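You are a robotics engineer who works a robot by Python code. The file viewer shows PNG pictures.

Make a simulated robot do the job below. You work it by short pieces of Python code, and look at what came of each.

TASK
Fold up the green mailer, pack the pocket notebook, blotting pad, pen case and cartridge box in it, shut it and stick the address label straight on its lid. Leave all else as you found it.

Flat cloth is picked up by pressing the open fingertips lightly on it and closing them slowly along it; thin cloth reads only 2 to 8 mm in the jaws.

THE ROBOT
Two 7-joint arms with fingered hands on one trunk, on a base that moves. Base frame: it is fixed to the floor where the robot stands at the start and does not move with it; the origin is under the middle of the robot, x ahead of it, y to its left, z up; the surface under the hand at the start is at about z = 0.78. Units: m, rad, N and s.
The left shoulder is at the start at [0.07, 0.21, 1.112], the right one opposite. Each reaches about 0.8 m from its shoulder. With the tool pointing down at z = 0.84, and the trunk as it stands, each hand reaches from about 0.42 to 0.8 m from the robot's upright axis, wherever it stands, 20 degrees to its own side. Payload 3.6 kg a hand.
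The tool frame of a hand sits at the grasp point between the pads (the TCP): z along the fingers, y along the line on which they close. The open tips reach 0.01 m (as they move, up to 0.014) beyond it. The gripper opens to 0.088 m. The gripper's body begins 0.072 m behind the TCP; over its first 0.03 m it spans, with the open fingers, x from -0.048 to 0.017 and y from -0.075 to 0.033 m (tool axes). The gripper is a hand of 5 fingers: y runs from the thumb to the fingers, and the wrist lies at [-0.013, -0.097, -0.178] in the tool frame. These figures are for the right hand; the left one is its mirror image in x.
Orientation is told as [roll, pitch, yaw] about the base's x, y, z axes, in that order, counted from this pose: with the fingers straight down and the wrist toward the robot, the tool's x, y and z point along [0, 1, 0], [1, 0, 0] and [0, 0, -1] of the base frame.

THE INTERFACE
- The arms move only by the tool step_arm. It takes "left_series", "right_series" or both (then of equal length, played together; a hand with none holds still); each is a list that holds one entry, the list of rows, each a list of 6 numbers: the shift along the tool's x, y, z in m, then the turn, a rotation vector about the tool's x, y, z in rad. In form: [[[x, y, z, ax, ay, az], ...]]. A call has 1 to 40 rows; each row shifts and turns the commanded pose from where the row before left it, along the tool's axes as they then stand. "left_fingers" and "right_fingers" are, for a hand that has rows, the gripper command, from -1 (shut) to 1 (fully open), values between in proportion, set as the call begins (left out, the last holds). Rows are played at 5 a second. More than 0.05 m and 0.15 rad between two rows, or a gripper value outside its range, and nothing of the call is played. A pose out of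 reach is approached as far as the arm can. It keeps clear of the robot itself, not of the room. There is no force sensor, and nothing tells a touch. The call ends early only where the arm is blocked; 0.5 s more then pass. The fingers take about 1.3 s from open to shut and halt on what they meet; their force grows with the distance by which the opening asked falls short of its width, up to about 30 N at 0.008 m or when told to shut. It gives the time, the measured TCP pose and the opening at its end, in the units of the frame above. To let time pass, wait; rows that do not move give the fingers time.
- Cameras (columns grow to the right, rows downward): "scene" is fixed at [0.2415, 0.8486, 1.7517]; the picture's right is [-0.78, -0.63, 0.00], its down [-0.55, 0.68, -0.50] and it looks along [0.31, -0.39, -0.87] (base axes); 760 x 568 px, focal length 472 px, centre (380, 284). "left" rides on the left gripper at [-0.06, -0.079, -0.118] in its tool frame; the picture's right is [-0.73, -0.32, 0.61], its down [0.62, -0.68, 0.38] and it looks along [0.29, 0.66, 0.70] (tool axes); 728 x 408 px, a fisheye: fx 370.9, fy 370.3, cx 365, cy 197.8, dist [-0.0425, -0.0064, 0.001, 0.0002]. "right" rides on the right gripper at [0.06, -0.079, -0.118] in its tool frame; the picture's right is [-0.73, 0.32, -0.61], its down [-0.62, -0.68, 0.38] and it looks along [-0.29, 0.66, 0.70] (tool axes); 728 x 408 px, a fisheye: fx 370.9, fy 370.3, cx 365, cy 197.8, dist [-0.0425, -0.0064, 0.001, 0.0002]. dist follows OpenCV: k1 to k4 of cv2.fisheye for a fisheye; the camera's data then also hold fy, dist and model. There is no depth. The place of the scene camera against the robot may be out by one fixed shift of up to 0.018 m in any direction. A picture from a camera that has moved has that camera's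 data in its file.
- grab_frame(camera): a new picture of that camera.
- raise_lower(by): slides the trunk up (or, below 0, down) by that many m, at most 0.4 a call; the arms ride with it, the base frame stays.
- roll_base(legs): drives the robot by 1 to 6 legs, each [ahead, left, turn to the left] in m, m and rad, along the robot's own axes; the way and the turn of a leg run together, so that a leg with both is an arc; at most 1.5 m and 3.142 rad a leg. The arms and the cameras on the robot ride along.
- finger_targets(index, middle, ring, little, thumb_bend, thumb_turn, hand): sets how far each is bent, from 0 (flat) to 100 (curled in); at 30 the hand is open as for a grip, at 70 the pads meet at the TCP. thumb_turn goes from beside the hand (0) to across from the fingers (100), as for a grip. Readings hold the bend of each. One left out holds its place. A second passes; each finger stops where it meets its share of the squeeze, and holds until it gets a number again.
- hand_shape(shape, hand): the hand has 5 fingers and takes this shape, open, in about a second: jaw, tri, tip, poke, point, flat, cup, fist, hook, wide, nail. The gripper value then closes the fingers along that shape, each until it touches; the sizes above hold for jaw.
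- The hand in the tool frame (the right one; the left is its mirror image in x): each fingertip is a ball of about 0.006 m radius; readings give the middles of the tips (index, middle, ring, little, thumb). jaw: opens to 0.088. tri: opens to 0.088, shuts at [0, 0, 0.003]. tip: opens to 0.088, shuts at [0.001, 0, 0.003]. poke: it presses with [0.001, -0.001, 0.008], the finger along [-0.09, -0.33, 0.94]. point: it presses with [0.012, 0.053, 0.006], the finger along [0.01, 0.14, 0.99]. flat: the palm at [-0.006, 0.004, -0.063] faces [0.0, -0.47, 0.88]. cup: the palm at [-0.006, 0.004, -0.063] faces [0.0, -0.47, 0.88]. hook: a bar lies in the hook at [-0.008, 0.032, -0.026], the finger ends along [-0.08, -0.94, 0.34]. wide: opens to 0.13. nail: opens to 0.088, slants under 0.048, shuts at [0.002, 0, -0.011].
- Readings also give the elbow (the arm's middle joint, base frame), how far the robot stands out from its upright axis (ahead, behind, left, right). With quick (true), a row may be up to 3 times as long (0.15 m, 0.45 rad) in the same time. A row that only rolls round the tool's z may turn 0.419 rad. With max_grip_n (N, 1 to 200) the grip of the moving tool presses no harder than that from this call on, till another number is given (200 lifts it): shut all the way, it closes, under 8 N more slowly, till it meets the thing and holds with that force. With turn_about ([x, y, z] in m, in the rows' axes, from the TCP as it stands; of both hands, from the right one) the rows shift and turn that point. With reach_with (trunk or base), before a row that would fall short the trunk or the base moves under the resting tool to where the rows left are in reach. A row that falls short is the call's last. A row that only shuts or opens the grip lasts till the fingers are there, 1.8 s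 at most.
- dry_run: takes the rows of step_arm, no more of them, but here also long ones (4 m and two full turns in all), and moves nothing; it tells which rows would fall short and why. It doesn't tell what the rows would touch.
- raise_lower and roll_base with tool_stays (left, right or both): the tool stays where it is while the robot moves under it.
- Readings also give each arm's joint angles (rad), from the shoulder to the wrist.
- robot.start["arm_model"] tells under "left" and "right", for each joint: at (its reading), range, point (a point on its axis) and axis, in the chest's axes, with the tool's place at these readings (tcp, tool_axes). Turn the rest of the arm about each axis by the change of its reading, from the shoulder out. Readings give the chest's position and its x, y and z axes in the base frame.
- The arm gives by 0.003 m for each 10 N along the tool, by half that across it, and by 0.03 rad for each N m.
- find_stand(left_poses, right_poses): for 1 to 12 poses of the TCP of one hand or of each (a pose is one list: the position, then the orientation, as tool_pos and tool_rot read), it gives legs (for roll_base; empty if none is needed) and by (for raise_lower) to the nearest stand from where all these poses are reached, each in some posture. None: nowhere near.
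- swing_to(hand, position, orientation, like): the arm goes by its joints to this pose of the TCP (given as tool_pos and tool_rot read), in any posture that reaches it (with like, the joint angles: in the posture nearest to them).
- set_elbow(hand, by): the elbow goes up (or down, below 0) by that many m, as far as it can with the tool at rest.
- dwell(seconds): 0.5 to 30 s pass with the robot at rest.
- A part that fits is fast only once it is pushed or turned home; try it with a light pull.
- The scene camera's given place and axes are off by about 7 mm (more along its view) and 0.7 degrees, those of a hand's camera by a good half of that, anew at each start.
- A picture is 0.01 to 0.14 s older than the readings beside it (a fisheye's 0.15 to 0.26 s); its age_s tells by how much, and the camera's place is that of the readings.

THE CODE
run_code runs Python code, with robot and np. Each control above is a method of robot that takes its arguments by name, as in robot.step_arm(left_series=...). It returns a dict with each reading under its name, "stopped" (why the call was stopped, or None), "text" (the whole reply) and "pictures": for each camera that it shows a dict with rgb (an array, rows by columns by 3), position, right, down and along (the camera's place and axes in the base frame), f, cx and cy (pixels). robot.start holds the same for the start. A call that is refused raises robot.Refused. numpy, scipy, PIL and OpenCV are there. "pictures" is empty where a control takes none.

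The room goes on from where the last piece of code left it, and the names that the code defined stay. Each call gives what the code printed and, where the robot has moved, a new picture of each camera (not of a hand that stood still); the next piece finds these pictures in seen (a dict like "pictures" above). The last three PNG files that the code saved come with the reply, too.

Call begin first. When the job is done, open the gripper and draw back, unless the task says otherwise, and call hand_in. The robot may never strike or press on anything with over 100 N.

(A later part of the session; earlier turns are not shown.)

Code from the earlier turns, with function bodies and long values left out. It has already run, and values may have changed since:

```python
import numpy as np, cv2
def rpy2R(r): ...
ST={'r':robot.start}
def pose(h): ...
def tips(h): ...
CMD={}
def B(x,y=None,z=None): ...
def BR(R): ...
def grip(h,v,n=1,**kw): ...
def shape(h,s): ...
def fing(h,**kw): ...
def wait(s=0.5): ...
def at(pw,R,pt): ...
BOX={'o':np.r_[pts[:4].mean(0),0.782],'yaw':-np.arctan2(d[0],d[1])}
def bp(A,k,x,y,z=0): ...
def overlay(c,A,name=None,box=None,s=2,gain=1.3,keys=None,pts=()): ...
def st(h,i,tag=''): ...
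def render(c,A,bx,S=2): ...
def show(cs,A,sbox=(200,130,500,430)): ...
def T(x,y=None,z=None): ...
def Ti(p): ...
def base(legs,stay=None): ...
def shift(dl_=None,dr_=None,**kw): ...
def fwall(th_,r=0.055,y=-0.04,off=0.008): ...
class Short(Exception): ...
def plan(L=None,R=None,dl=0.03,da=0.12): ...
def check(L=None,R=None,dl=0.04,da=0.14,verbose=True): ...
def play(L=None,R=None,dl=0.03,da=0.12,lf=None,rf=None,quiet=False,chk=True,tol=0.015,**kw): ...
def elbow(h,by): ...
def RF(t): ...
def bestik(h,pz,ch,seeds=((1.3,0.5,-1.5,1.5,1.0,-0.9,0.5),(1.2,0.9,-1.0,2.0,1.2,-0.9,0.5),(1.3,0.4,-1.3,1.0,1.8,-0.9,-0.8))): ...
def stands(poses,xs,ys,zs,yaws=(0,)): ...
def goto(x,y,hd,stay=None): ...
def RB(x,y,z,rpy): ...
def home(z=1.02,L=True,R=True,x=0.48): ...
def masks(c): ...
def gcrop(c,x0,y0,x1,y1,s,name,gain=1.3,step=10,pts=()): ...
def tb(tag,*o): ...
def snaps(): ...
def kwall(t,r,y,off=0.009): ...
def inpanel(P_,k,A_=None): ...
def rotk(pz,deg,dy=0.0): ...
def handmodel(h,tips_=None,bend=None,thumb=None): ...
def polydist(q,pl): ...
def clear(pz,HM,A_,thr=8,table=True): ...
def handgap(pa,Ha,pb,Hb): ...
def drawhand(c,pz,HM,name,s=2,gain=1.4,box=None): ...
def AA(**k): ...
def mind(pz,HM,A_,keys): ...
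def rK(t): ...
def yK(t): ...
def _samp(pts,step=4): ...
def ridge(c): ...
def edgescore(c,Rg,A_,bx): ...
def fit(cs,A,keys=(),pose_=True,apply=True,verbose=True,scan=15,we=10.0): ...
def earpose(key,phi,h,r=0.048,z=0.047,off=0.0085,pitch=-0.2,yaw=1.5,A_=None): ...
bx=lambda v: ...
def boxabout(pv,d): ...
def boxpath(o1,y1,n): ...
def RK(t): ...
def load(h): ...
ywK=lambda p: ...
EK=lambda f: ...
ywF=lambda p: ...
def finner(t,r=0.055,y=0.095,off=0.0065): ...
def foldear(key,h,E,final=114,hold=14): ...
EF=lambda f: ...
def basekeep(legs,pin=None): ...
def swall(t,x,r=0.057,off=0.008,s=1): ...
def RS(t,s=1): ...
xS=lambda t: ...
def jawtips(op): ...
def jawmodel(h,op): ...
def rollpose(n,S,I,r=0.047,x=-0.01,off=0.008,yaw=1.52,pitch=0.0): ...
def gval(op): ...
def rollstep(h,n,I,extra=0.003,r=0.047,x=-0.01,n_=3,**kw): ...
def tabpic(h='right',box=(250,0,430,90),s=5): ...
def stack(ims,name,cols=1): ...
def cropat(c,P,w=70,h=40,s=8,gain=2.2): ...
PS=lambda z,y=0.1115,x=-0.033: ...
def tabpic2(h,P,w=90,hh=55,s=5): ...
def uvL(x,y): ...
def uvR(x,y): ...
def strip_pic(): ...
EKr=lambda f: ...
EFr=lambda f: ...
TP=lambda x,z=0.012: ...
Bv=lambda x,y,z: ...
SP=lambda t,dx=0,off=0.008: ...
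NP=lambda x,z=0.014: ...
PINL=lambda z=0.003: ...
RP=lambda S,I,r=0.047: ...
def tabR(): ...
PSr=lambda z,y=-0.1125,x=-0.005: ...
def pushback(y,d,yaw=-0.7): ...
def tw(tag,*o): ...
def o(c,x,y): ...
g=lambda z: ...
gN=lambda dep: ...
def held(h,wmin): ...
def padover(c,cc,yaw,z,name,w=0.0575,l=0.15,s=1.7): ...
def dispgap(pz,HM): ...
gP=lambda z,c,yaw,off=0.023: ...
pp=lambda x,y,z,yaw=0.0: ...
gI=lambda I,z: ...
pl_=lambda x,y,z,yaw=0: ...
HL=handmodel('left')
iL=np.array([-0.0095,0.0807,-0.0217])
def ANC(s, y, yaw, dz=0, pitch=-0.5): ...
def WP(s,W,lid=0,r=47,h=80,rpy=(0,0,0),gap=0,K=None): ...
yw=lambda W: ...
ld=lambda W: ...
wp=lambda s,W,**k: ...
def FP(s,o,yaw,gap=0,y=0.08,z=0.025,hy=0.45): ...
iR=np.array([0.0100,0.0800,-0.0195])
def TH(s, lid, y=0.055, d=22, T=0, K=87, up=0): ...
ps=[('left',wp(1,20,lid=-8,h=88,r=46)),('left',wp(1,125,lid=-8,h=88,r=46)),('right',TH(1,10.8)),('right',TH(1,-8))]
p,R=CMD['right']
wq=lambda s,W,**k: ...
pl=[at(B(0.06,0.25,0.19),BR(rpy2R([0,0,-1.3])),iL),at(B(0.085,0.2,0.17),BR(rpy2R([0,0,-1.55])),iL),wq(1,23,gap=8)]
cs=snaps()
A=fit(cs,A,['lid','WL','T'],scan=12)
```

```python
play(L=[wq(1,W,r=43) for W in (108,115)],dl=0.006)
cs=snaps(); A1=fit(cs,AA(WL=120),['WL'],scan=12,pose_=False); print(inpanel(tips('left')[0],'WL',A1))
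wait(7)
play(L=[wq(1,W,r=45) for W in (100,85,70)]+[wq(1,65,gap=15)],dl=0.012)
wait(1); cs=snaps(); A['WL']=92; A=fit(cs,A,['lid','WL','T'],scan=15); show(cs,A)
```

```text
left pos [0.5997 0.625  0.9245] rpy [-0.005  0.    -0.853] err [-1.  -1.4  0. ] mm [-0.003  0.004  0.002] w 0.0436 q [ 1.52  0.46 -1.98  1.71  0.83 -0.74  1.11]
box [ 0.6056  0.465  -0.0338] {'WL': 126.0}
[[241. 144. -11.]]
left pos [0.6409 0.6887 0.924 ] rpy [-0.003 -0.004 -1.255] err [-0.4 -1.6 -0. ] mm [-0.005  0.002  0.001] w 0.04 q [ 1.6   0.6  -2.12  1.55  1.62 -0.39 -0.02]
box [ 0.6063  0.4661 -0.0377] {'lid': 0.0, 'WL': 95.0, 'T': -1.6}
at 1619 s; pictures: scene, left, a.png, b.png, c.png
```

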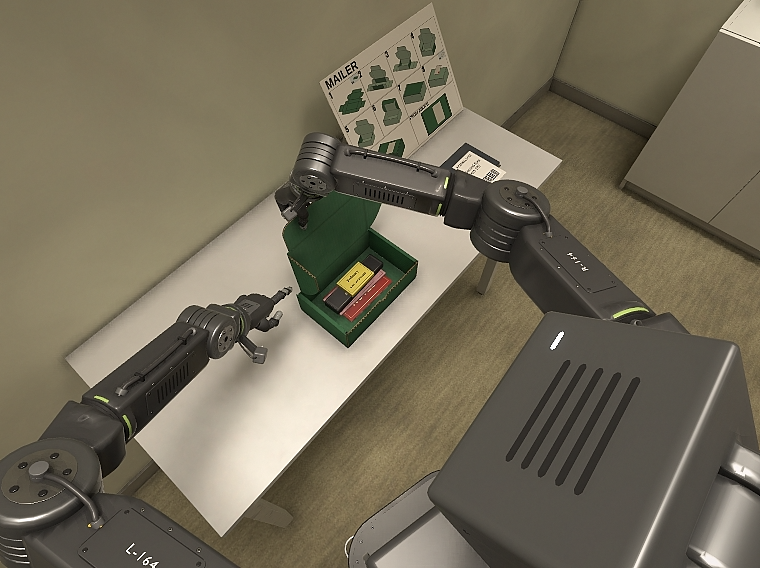

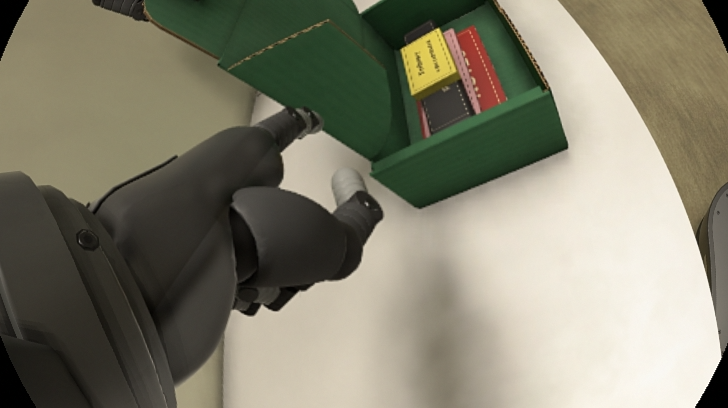

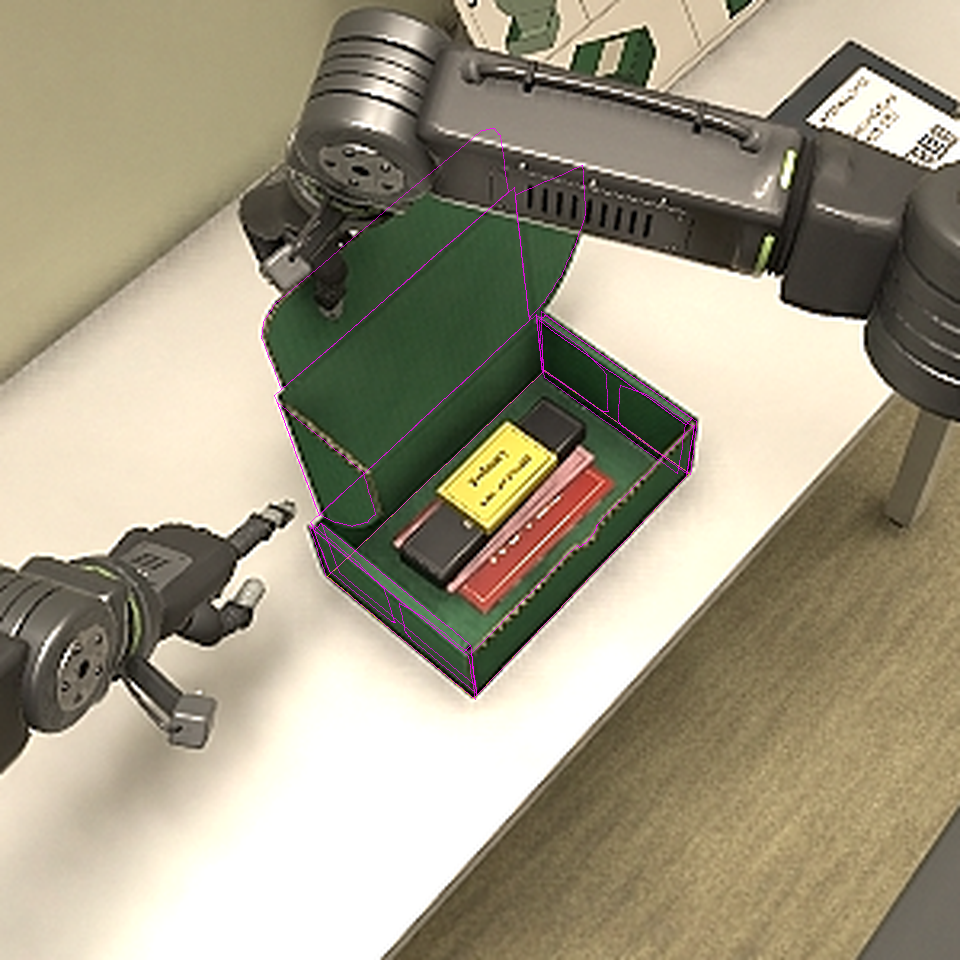

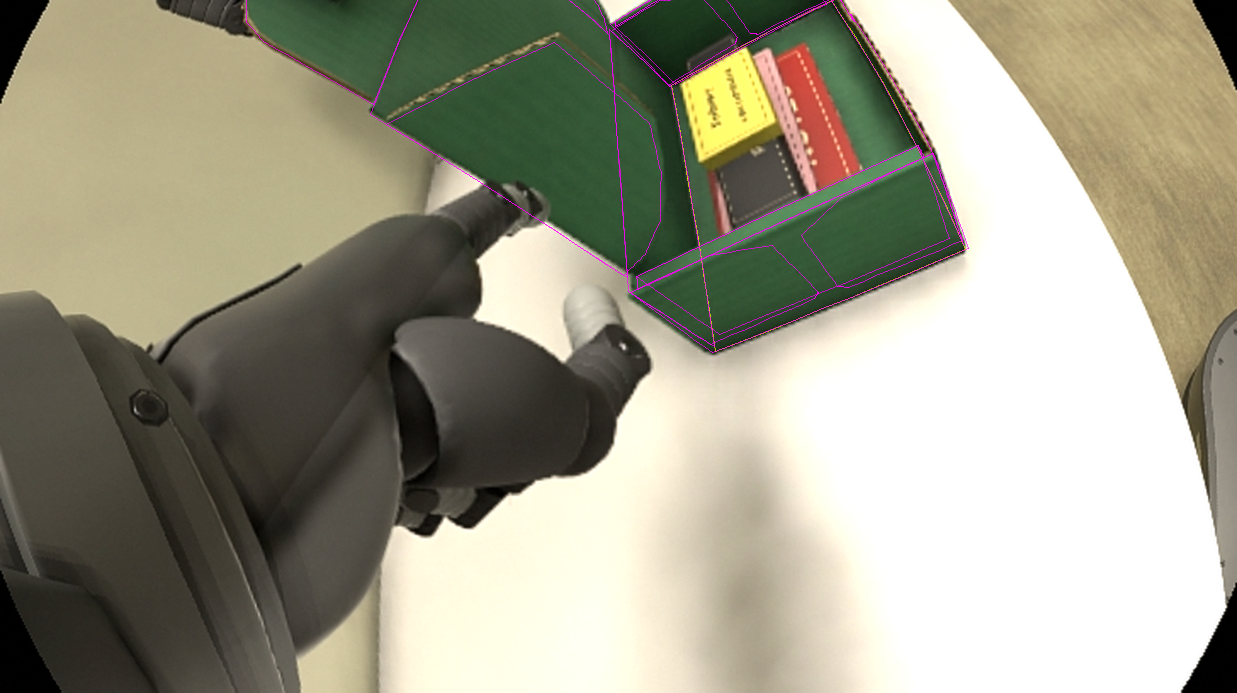

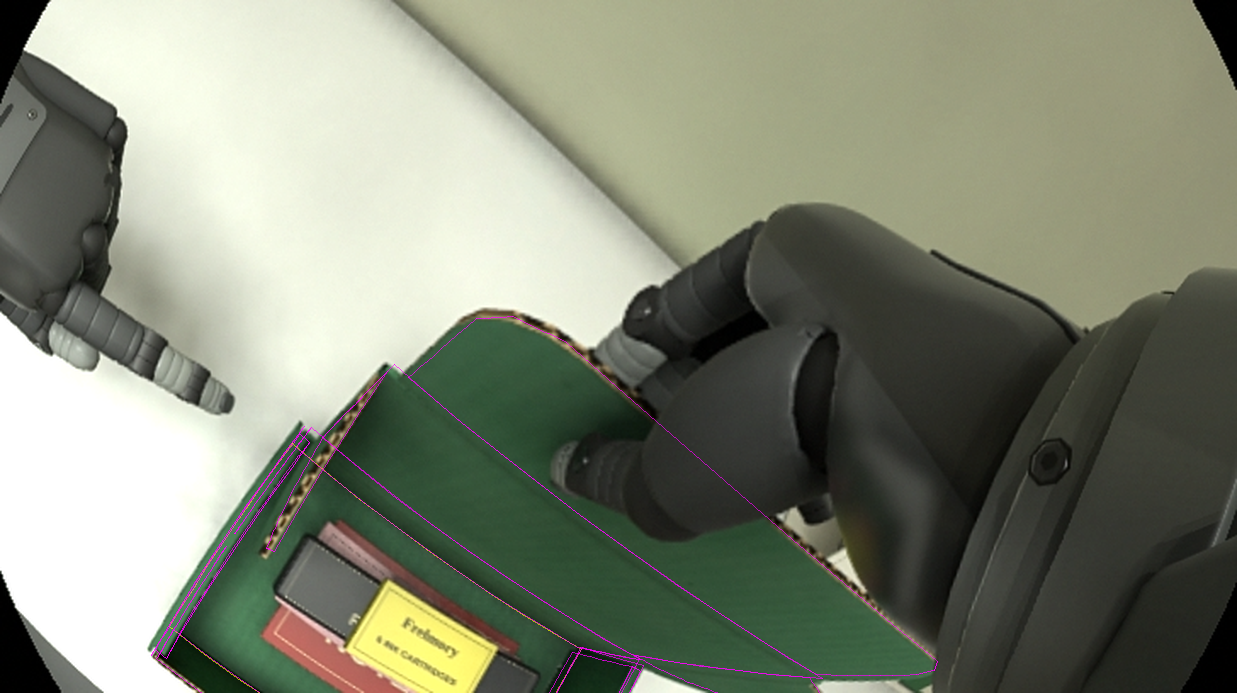

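```python
p,R=CMD['right']
play(R=[(p-R[:,2]*0.003,R)],dl=0.003,quiet=True)
grip('right',gval(0.05),3,max_grip_n=200)
p,R=CMD['right']
play(R=[(p-R[:,2]*0.05,R),(np.array([0.56,0.42,1.13]),rpy2R([0,-0.2,0.1])),(np.array([0.47,0.30,1.10]),rpy2R([0,-0.2,0.3]))],dl=0.025)
play(L=[at(B(0.0,0.26,0.25),BR(rpy2R([0,0,-1.0])),iL),(np.array([0.50,0.75,1.13]),rpy2R([0,-0.2,-0.3]))],dl=0.03)
shape('left','tri'); shape('right','point'); fing('right',index=0); grip('left',gval(0.05),2)
cs=snaps(); A=fit(cs,A,['lid','WL','WR','T'],scan=10); overlay(cs[0],A,'a.png',(200,130,500,430),3)
ps=[('right',wq(-1,3)),('right',wq(-1,120)),('left',TH(1,5,y=-0.055,d=42)),('left',TH(1,0,y=-0.055,d=42))]
stands(ps,(0.05,0.12),(0.12,0.2,0.28),(1.25,),(0.1,0.25,0.4))
```

```text
right pos [0.4687 0.3005 1.1003] rpy [ 0.004 -0.2    0.295] err [-1.3  0.5  0.3] mm [ 0.004  0.001 -0.004] w 0.0498 q [ 1.23  1.46 -1.2   1.9   1.73 -0.78 -0.24]
Traceback (most recent call last):
  File "code198", line 6, in <module>
    play(L=[at(B(0.0,0.26,0.25),BR(rpy2R([0,0,-1.0])),iL),(np.array([0.50,0.75,1.13]),rpy2R([0,-0.2,-0.3]))],dl=0.03)
    ~~~~^^^^^^^^^^^^^^^^^^^^^^^^^^^^^^^^^^^^^^^^^^^^^^^^^^^^^^^^^^^^^^^^^^^^^^^^^^^^^^^^^^^^^^^^^^^^^^^^^^^^^^^^^^^^^
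Short: dry run: {'left hand would fall short': 'row 12, 13 (row 12: joint 4 at its end (1 is at the shoulder); short by 0.018 m and 0.087 rad; the last pose is in reach with the trunk moved by -0.1 m; with reach_with the robot looks for a place from which the rows are in reach)'}
at 1626 s; pictures: scene, right
```

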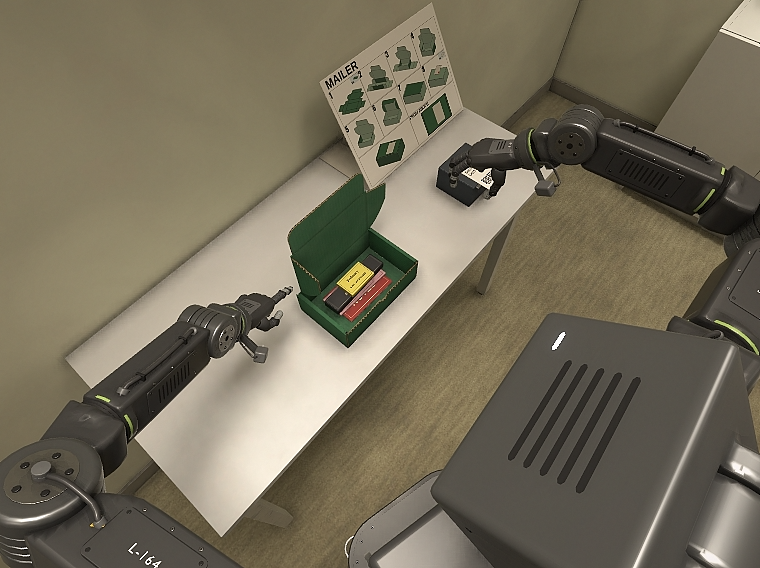

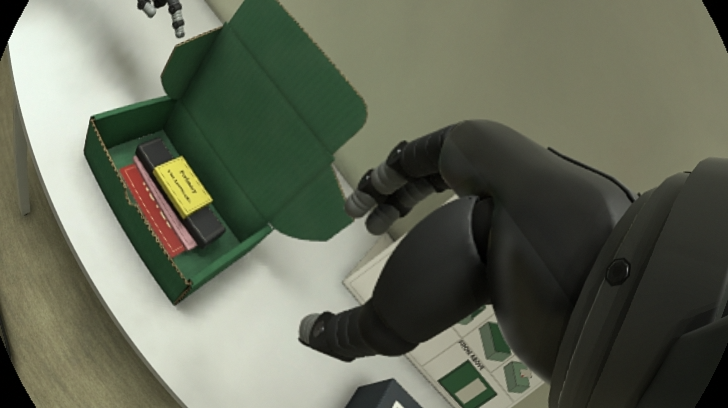

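```python
play(L=[at(B(0.03,0.25,0.25),BR(rpy2R([0,0,-1.0])),iL),(np.array([0.60,0.75,1.15]),rpy2R([0,-0.2,-0.6]))],dl=0.03)
shape('left','tri'); shape('right','point'); fing('right',index=0); grip('left',gval(0.05),2)
cs=snaps(); A=fit(cs,A,['lid','WL','WR','T'],scan=10); overlay(cs[0],A,'a.png',(200,130,500,430),3)
ps=[('right',wq(-1,3)),('right',wq(-1,120)),('left',TH(1,5,y=-0.055,d=42)),('left',TH(1,0,y=-0.055,d=42))]
stands(ps,(0.05,0.12),(0.12,0.2,0.28),(1.25,),(0.1,0.25,0.4))
```

```text
left pos [0.5995 0.7487 1.1503] rpy [-0.003 -0.2   -0.596] err [-0.5 -1.3  0.3] mm [-0.002  0.002  0.003] w 0.04 q [ 2.02  0.97 -1.9   2.25  1.02 -1.03  1.21]
box [ 0.607   0.465  -0.0377] {'lid': 5.8, 'WL': 96.6, 'WR': 2.8, 'T': -4.8}
(0.39229382686788683, 0.05, 0.12, 1.25, 0.4, array([0.41, 0.39, 0.47, 0.42]))
(0.3896916557472436, 0.05, 0.2, 1.25, 0.4, array([0.4 , 0.42, 0.42, 0.39]))
(0.3360836721600555, 0.12, 0.12, 1.25, 0.1, array([0.42, 0.35, 0.37, 0.34]))
(0.329365489003415, 0.05, 0.2, 1.25, 0.25, array([0.33, 0.44, 0.39, 0.36]))
(0.32705804838296415, 0.05, 0.12, 1.25, 0.25, array([0.33, 0.43, 0.44, 0.4 ]))
(0.31253705809984944, 0.12, 0.2, 1.25, 0.25, array([0.48, 0.32, 0.32, 0.31]))
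(0.30968285427111075, 0.12, 0.12, 1.25, 0.25, array([0.49, 0.31, 0.39, 0.36]))
(0.30778820362356685, 0.12, 0.2, 1.25, 0.1, array([0.41, 0.35, 0.31, 0.31]))
at 1634 s; pictures: scene, right, left, a.png
```

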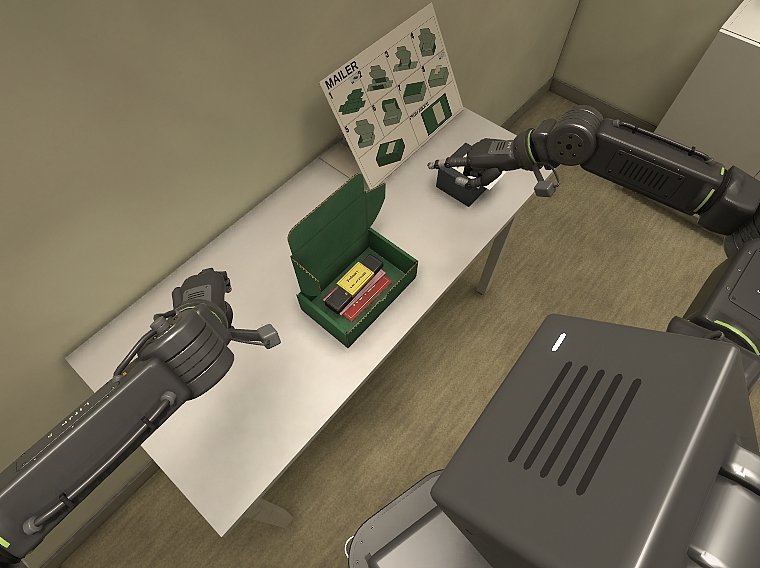

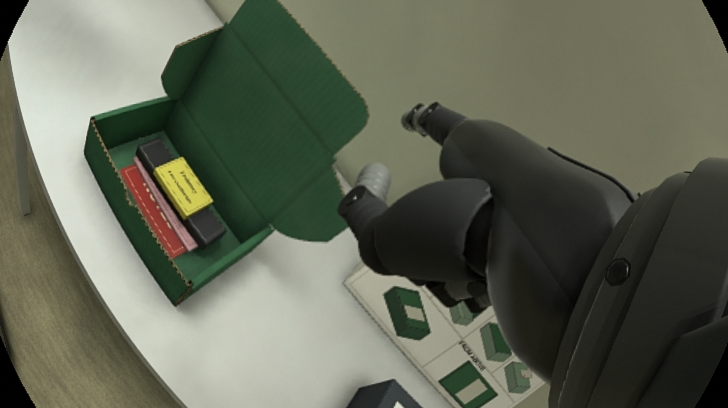

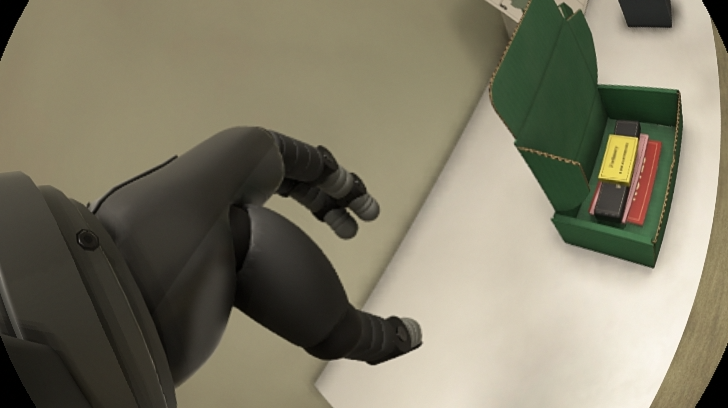

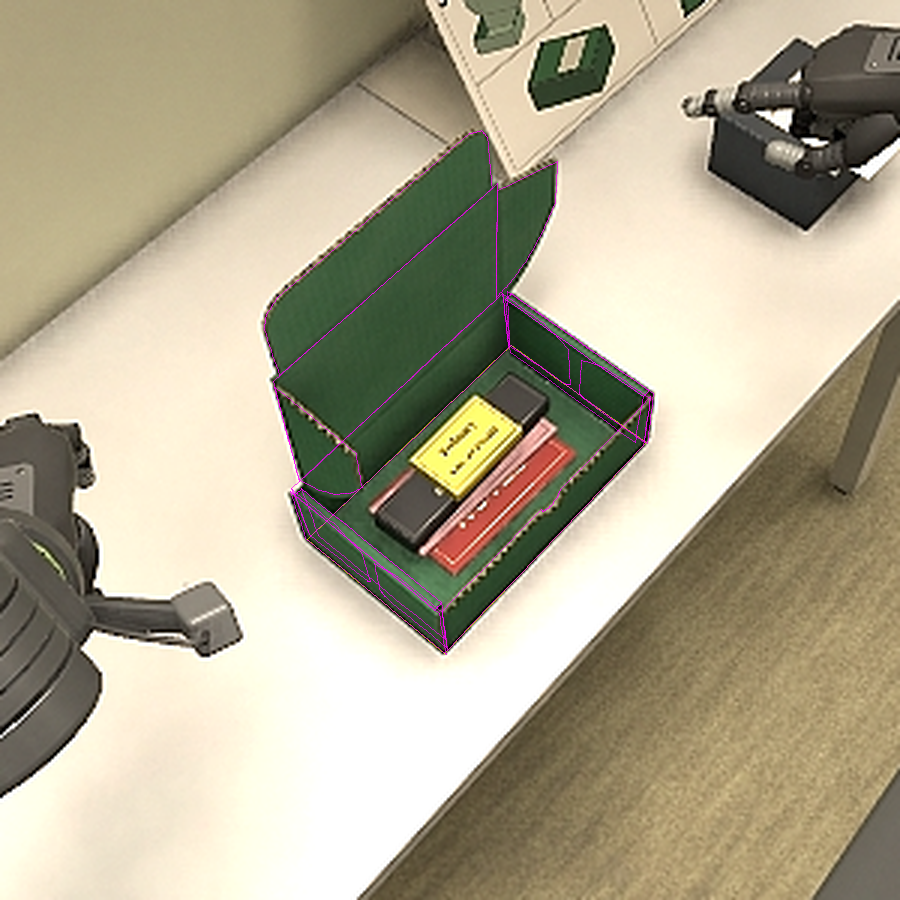

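```python
goto(0.08,0.17,0.3)
print(pose('left')[0],pose('right')[0])
play(L=[TH(1,A['lid'],y=-0.055,d=42,T=A['T'],up=55)],dl=0.03)
play(R=[at(B(0.03,-0.26,0.22),BR(rpy2R([0,0,1.2])),iR)],dl=0.03)
cs=snaps(); A=fit(cs,A,['lid','WL','WR','T'],scan=6); show(cs,A)
```

```text
[0.0831, 0.1867, 0.296]
[0.5206 0.4587 1.1513] [0.6673 0.014  1.0986]
left pos [0.6753 0.4037 1.0897] rpy [-0.     0.036 -0.037] err [-1.5 -3.6 -1.2] mm [0.    0.    0.001] w 0.0497 q [ 1.79  0.39 -1.86  1.4   1.37 -0.94  0.81]
right pos [0.6053 0.1275 0.9828] rpy [-0.003 -0.001  1.165] err [0.7 0.9 0.3] mm [-0.    -0.003  0.003] w 0.0403 q [ 1.12  1.15 -1.34  1.97  1.38 -0.83 -0.08]
box [ 0.607   0.4642 -0.0396] {'lid': 5.8, 'WL': 96.6, 'WR': 2.4, 'T': -4.4}
at 1643 s; pictures: scene, right, left, a.png, b.png, c.png
```

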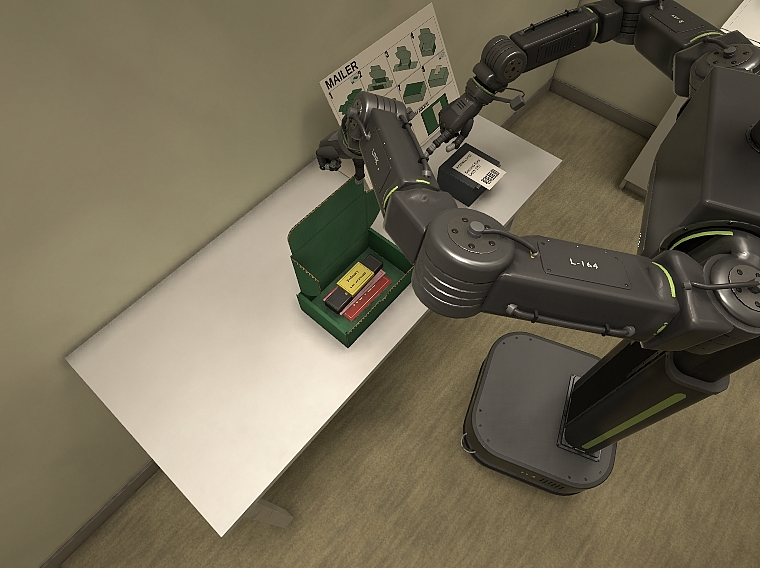

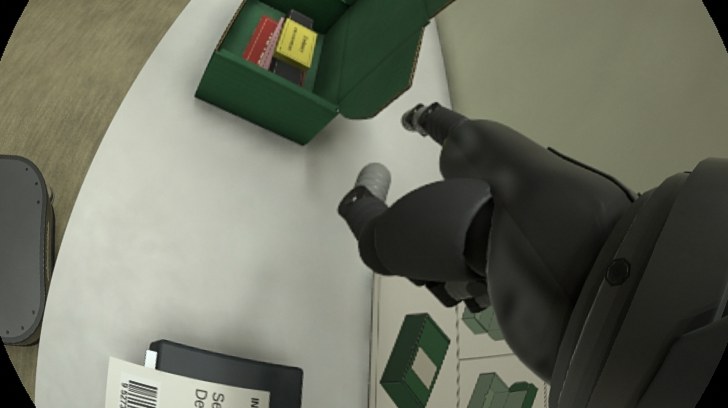

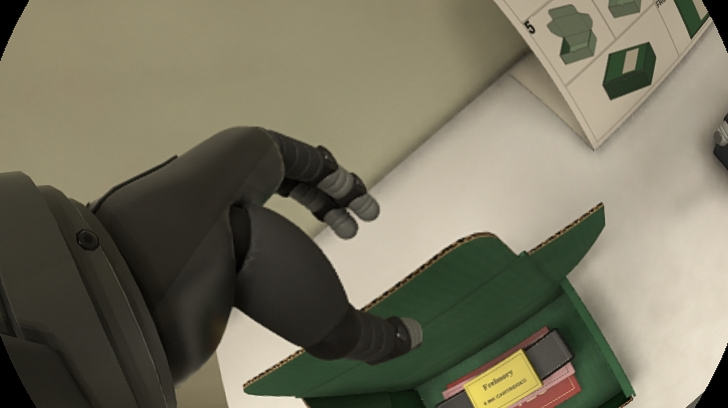

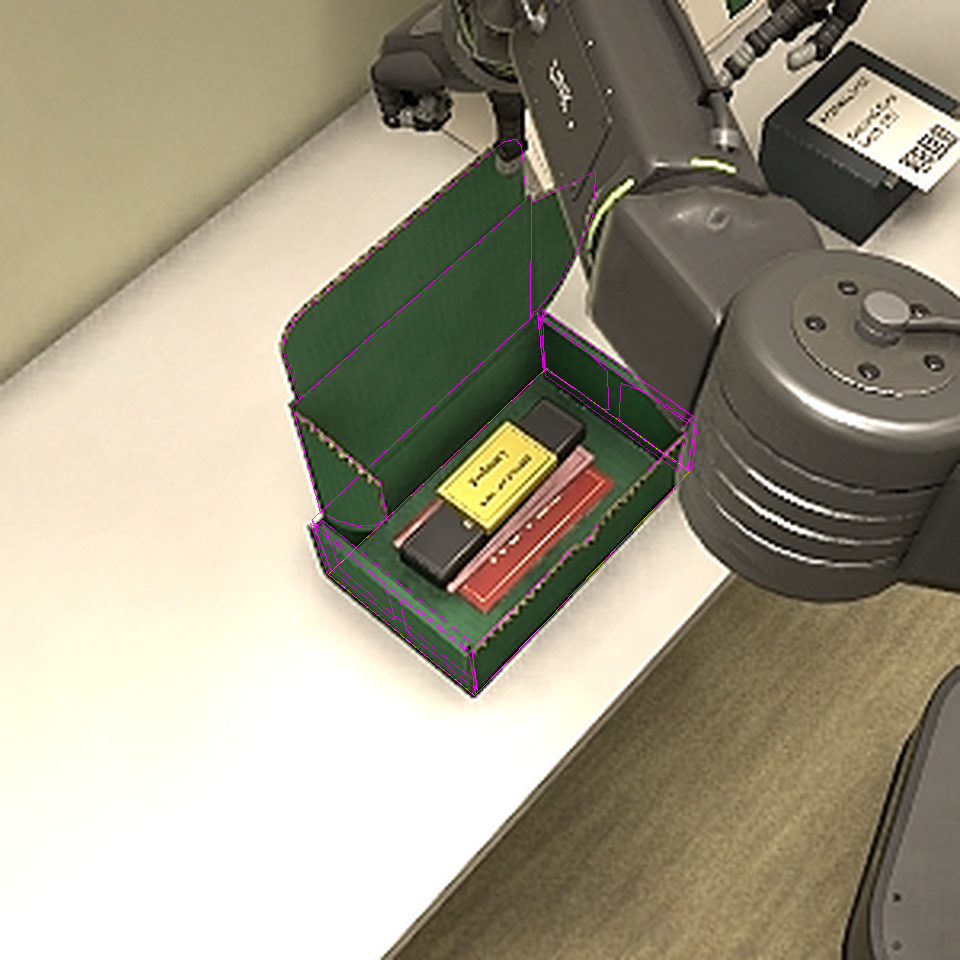

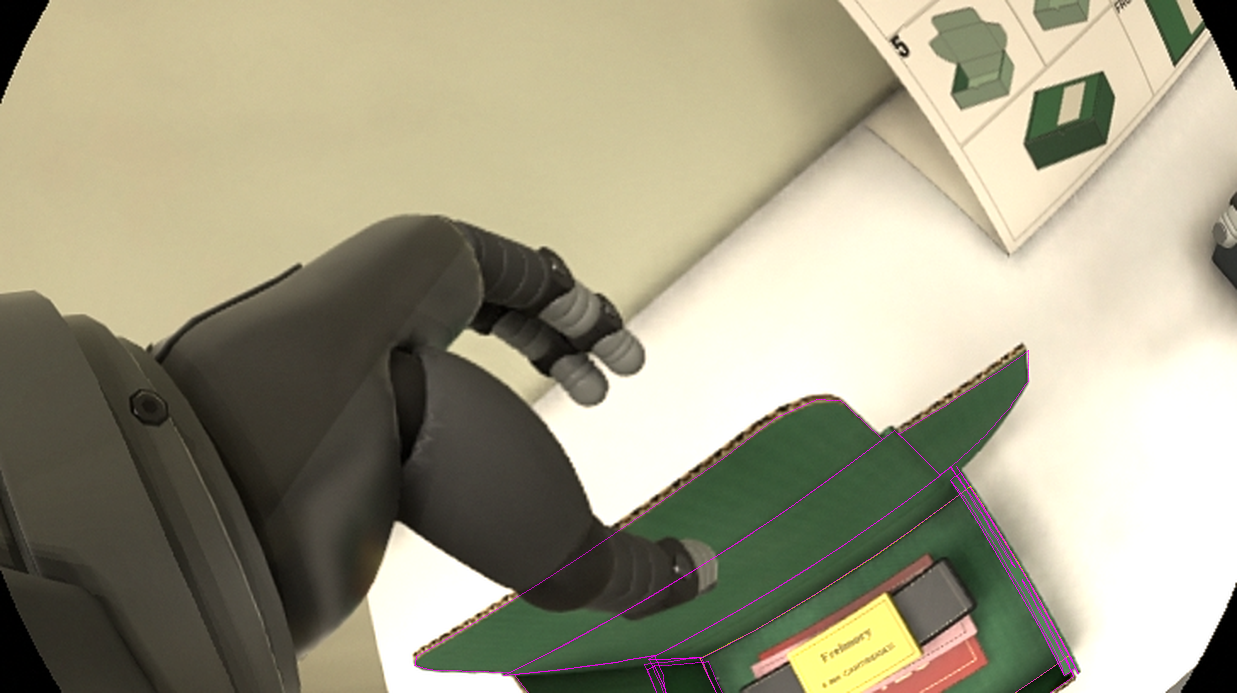

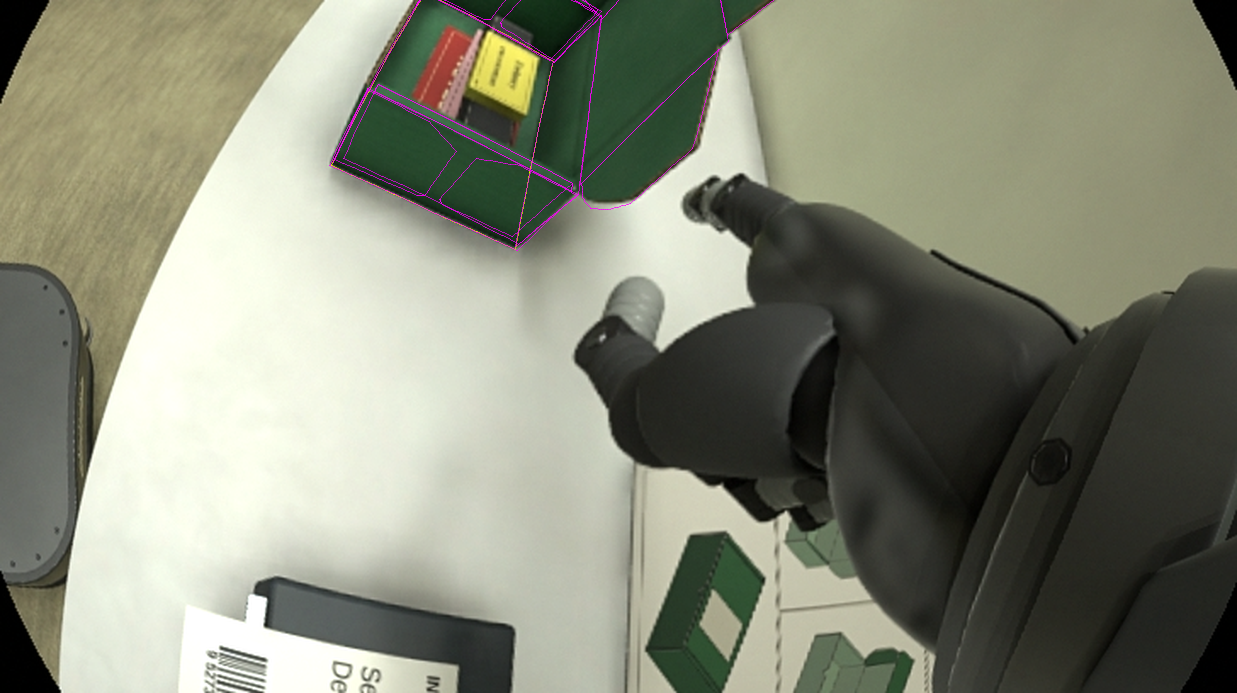

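```python
play(L=[TH(1,A['lid'],y=-0.055,d=42,T=A['T'])],dl=0.012)
grip('left',gval(0.02),2); grip('left',-1,3,max_grip_n=20); print(ST['r']['left_grip_width'],load('left'))
play(L=[TH(1,A['lid'],y=-0.055,d=39,T=A['T'])],dl=0.002,quiet=True); print(load('left'))
play(L=[TH(1,l,y=-0.055,d=39,T=-3) for l in (3,0)],dl=0.005,da=0.03); print(load('left'))
A.update(lid=0,T=-3); HR=handmodel('right')
pr=[at(B(0.08,-0.22,0.18),BR(rpy2R([0,0,1.5])),iR),wq(-1,2,gap=8)]
for q in pr: P=q[0]+HR[0]@q[1].T; print(clear(q,HR,A,thr=20),dispgap(q,HR),round((P[:,0]+HR[1]).max(),3))
play(R=pr,dl=0.025)
cs=snaps(); A=fit(cs,A,['lid','WR','T'],scan=6)
play(R=[wq(-1,W) for W in (5,15,25,35,45,55)],dl=0.007)
cs=snaps(); A['WR']=52; A=fit(cs,A,['lid','WR','T'],scan=12); show(cs,A); print(load('left'),inpanel(tips('right')[0],'WR'))
```

```text
left pos [0.6736 0.4044 1.036 ] rpy [-0.     0.036 -0.037] err [-0.8 -2.1  0.1] mm [0.    0.006 0.003] w 0.0497 q [ 1.71  0.38 -1.91  1.4   1.27 -0.86  0.88]
0.0 (array([-0.9, -0.3, -1. ]), array([2., 6., 3.]))
(array([-0.6, -0.7,  1.8]), array([2., 4., 2.]))
left pos [0.6922 0.4057 1.0352] rpy [ 0.     0.105 -0.034] err [ 0.9 -0.1  2.5] mm [0.    0.    0.006] w 0.0 q [ 1.67  0.3  -1.87  1.22  1.41 -0.91  0.7 ]
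(array([ 0.9, -0.1,  2.5]), array([0., 0., 6.]))
[] 123 0.728
['WR:index 9'] 156 0.758
right pos [0.7038 0.2269 0.9252] rpy [-0.001 -0.004  1.559] err [0.2 0.9 1.4] mm [ 0.004 -0.001 -0.001] w 0.0399 q [ 1.17  0.58 -1.34  1.12  1.78 -0.98 -0.94]
box [ 0.6055  0.4665 -0.0246] {'lid': 0.0, 'WR': 2.8, 'T': -2.2}
right pos [0.6367 0.2472 0.9285] rpy [ 0.002 -0.001  1.283] err [1.8 1.5 2.2] mm [ 0.002  0.002 -0.004] w 0.0468 q [ 1.16  0.73 -1.45  1.61  1.35 -0.78 -0.15]
box [ 0.6115  0.4897 -0.2758] {'lid': -1.5, 'WR': 15.2, 'T': -9.8}
(array([-0.2, -0.4,  0.1]), array([2., 2., 2.])) [[ 232. -152.   -5.]]
at 1658 s; pictures: scene, right, left, a.png, b.png, c.png
```

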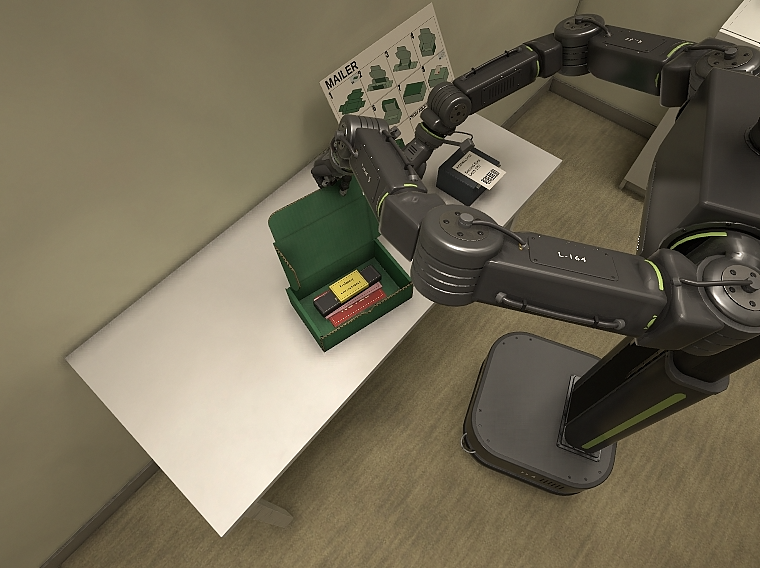

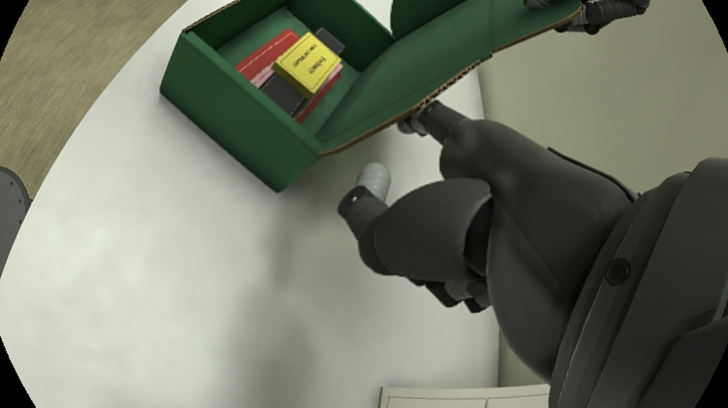

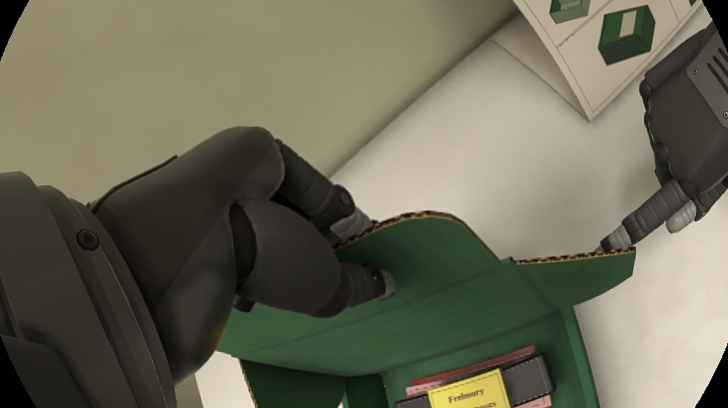

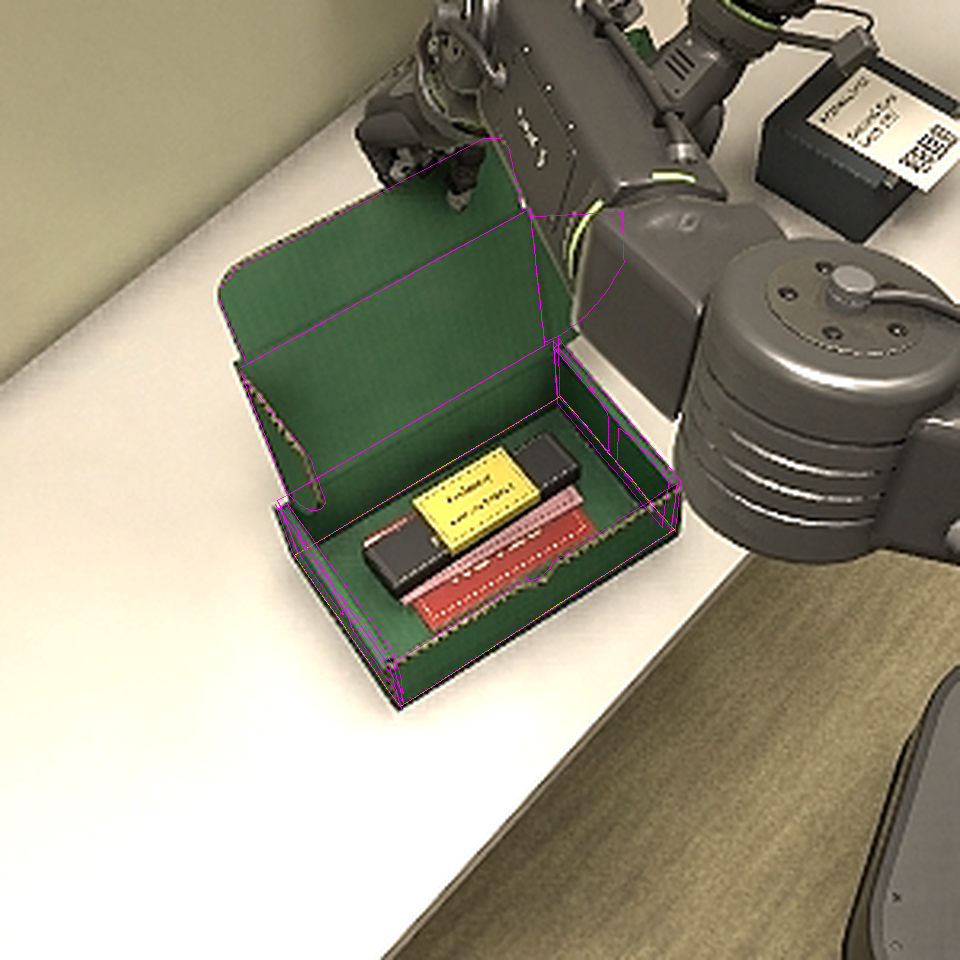

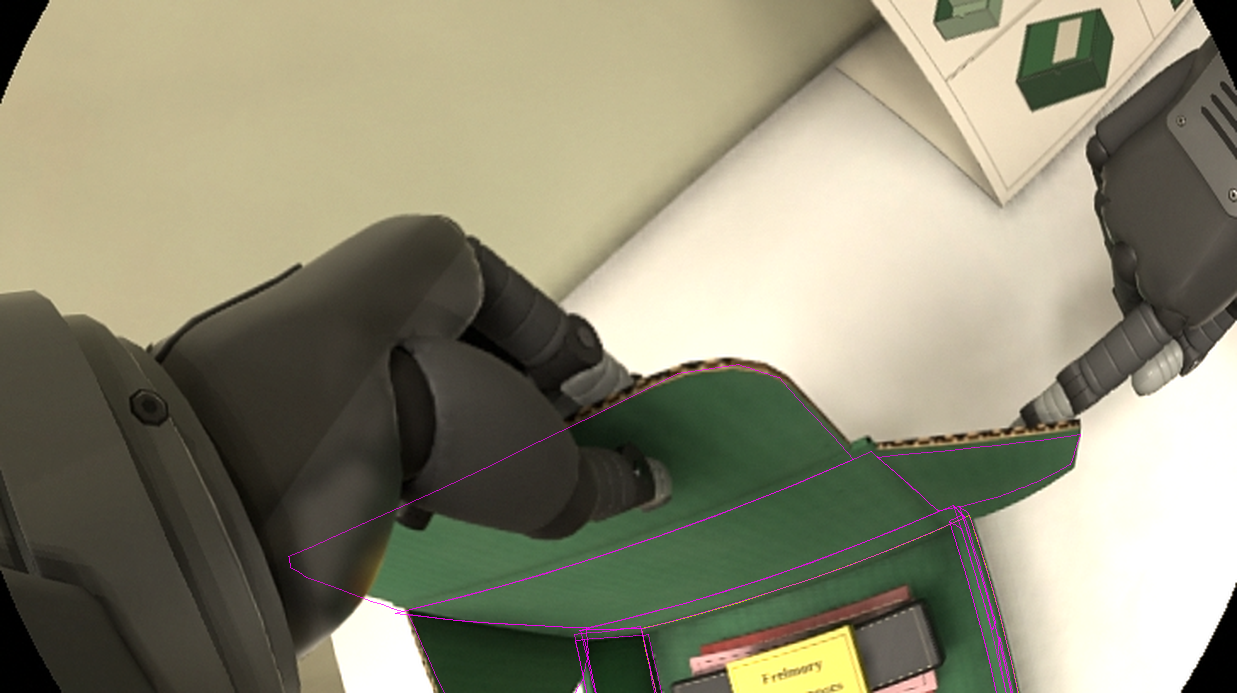

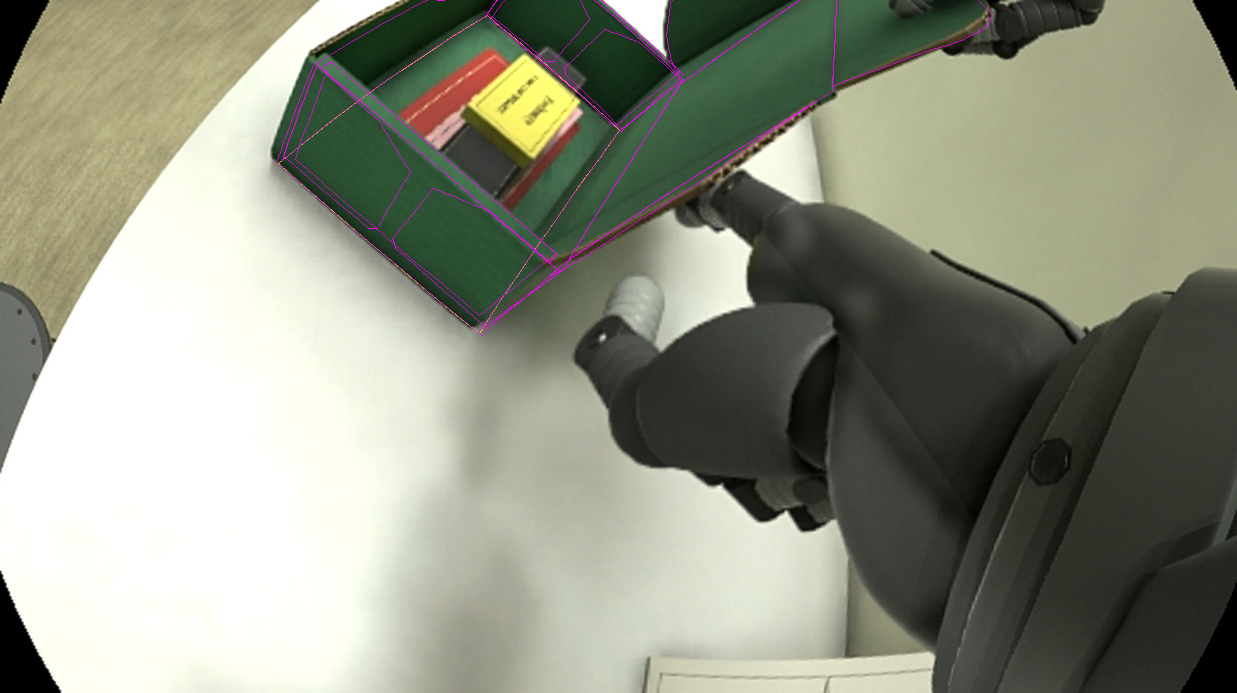

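```python
p,R=CMD['right']
play(R=[(p+np.array([0.03,0.0,0]),R),(p+np.array([0.055,-0.02,0]),BR(rpy2R([0,0,1.75])))],dl=0.01)
cs=snaps(); A['WR']=5; A=fit(cs,A,['lid','WR','T','WL'],scan=12); A=fit(cs,A,['lid','WR','T','WL'],scan=5); show(cs,A); print(load('left'),ST['r']['left_fingertips'])
```

```text
right pos [0.6882 0.2266 0.9265] rpy [ 0.003 -0.005  1.475] err [-1.7  0.9  0.2] mm [0.005 0.003 0.001] w 0.0403 q [ 1.16  0.64 -1.36  1.25  1.71 -0.91 -0.76]
box [ 0.613   0.4875 -0.2684] {'lid': -1.5, 'WR': 2.8, 'T': -7.9, 'WL': 94.3}
box [ 0.613   0.4875 -0.2684] {'lid': -1.5, 'WR': 2.8, 'T': -7.9, 'WL': 94.3}
(array([0.1, 0.2, 0.7]), array([2., 2., 2.])) [[-0.0076, 0.0019, 0.0031], [0.0053, 0.0054, 0.0029], [0.0214, -0.0038, -0.0543], [0.0311, -0.0055, -0.06], [0.0014, -0.0062, 0.0024]]
at 1661 s; pictures: scene, right, a.png, b.png, c.png
```

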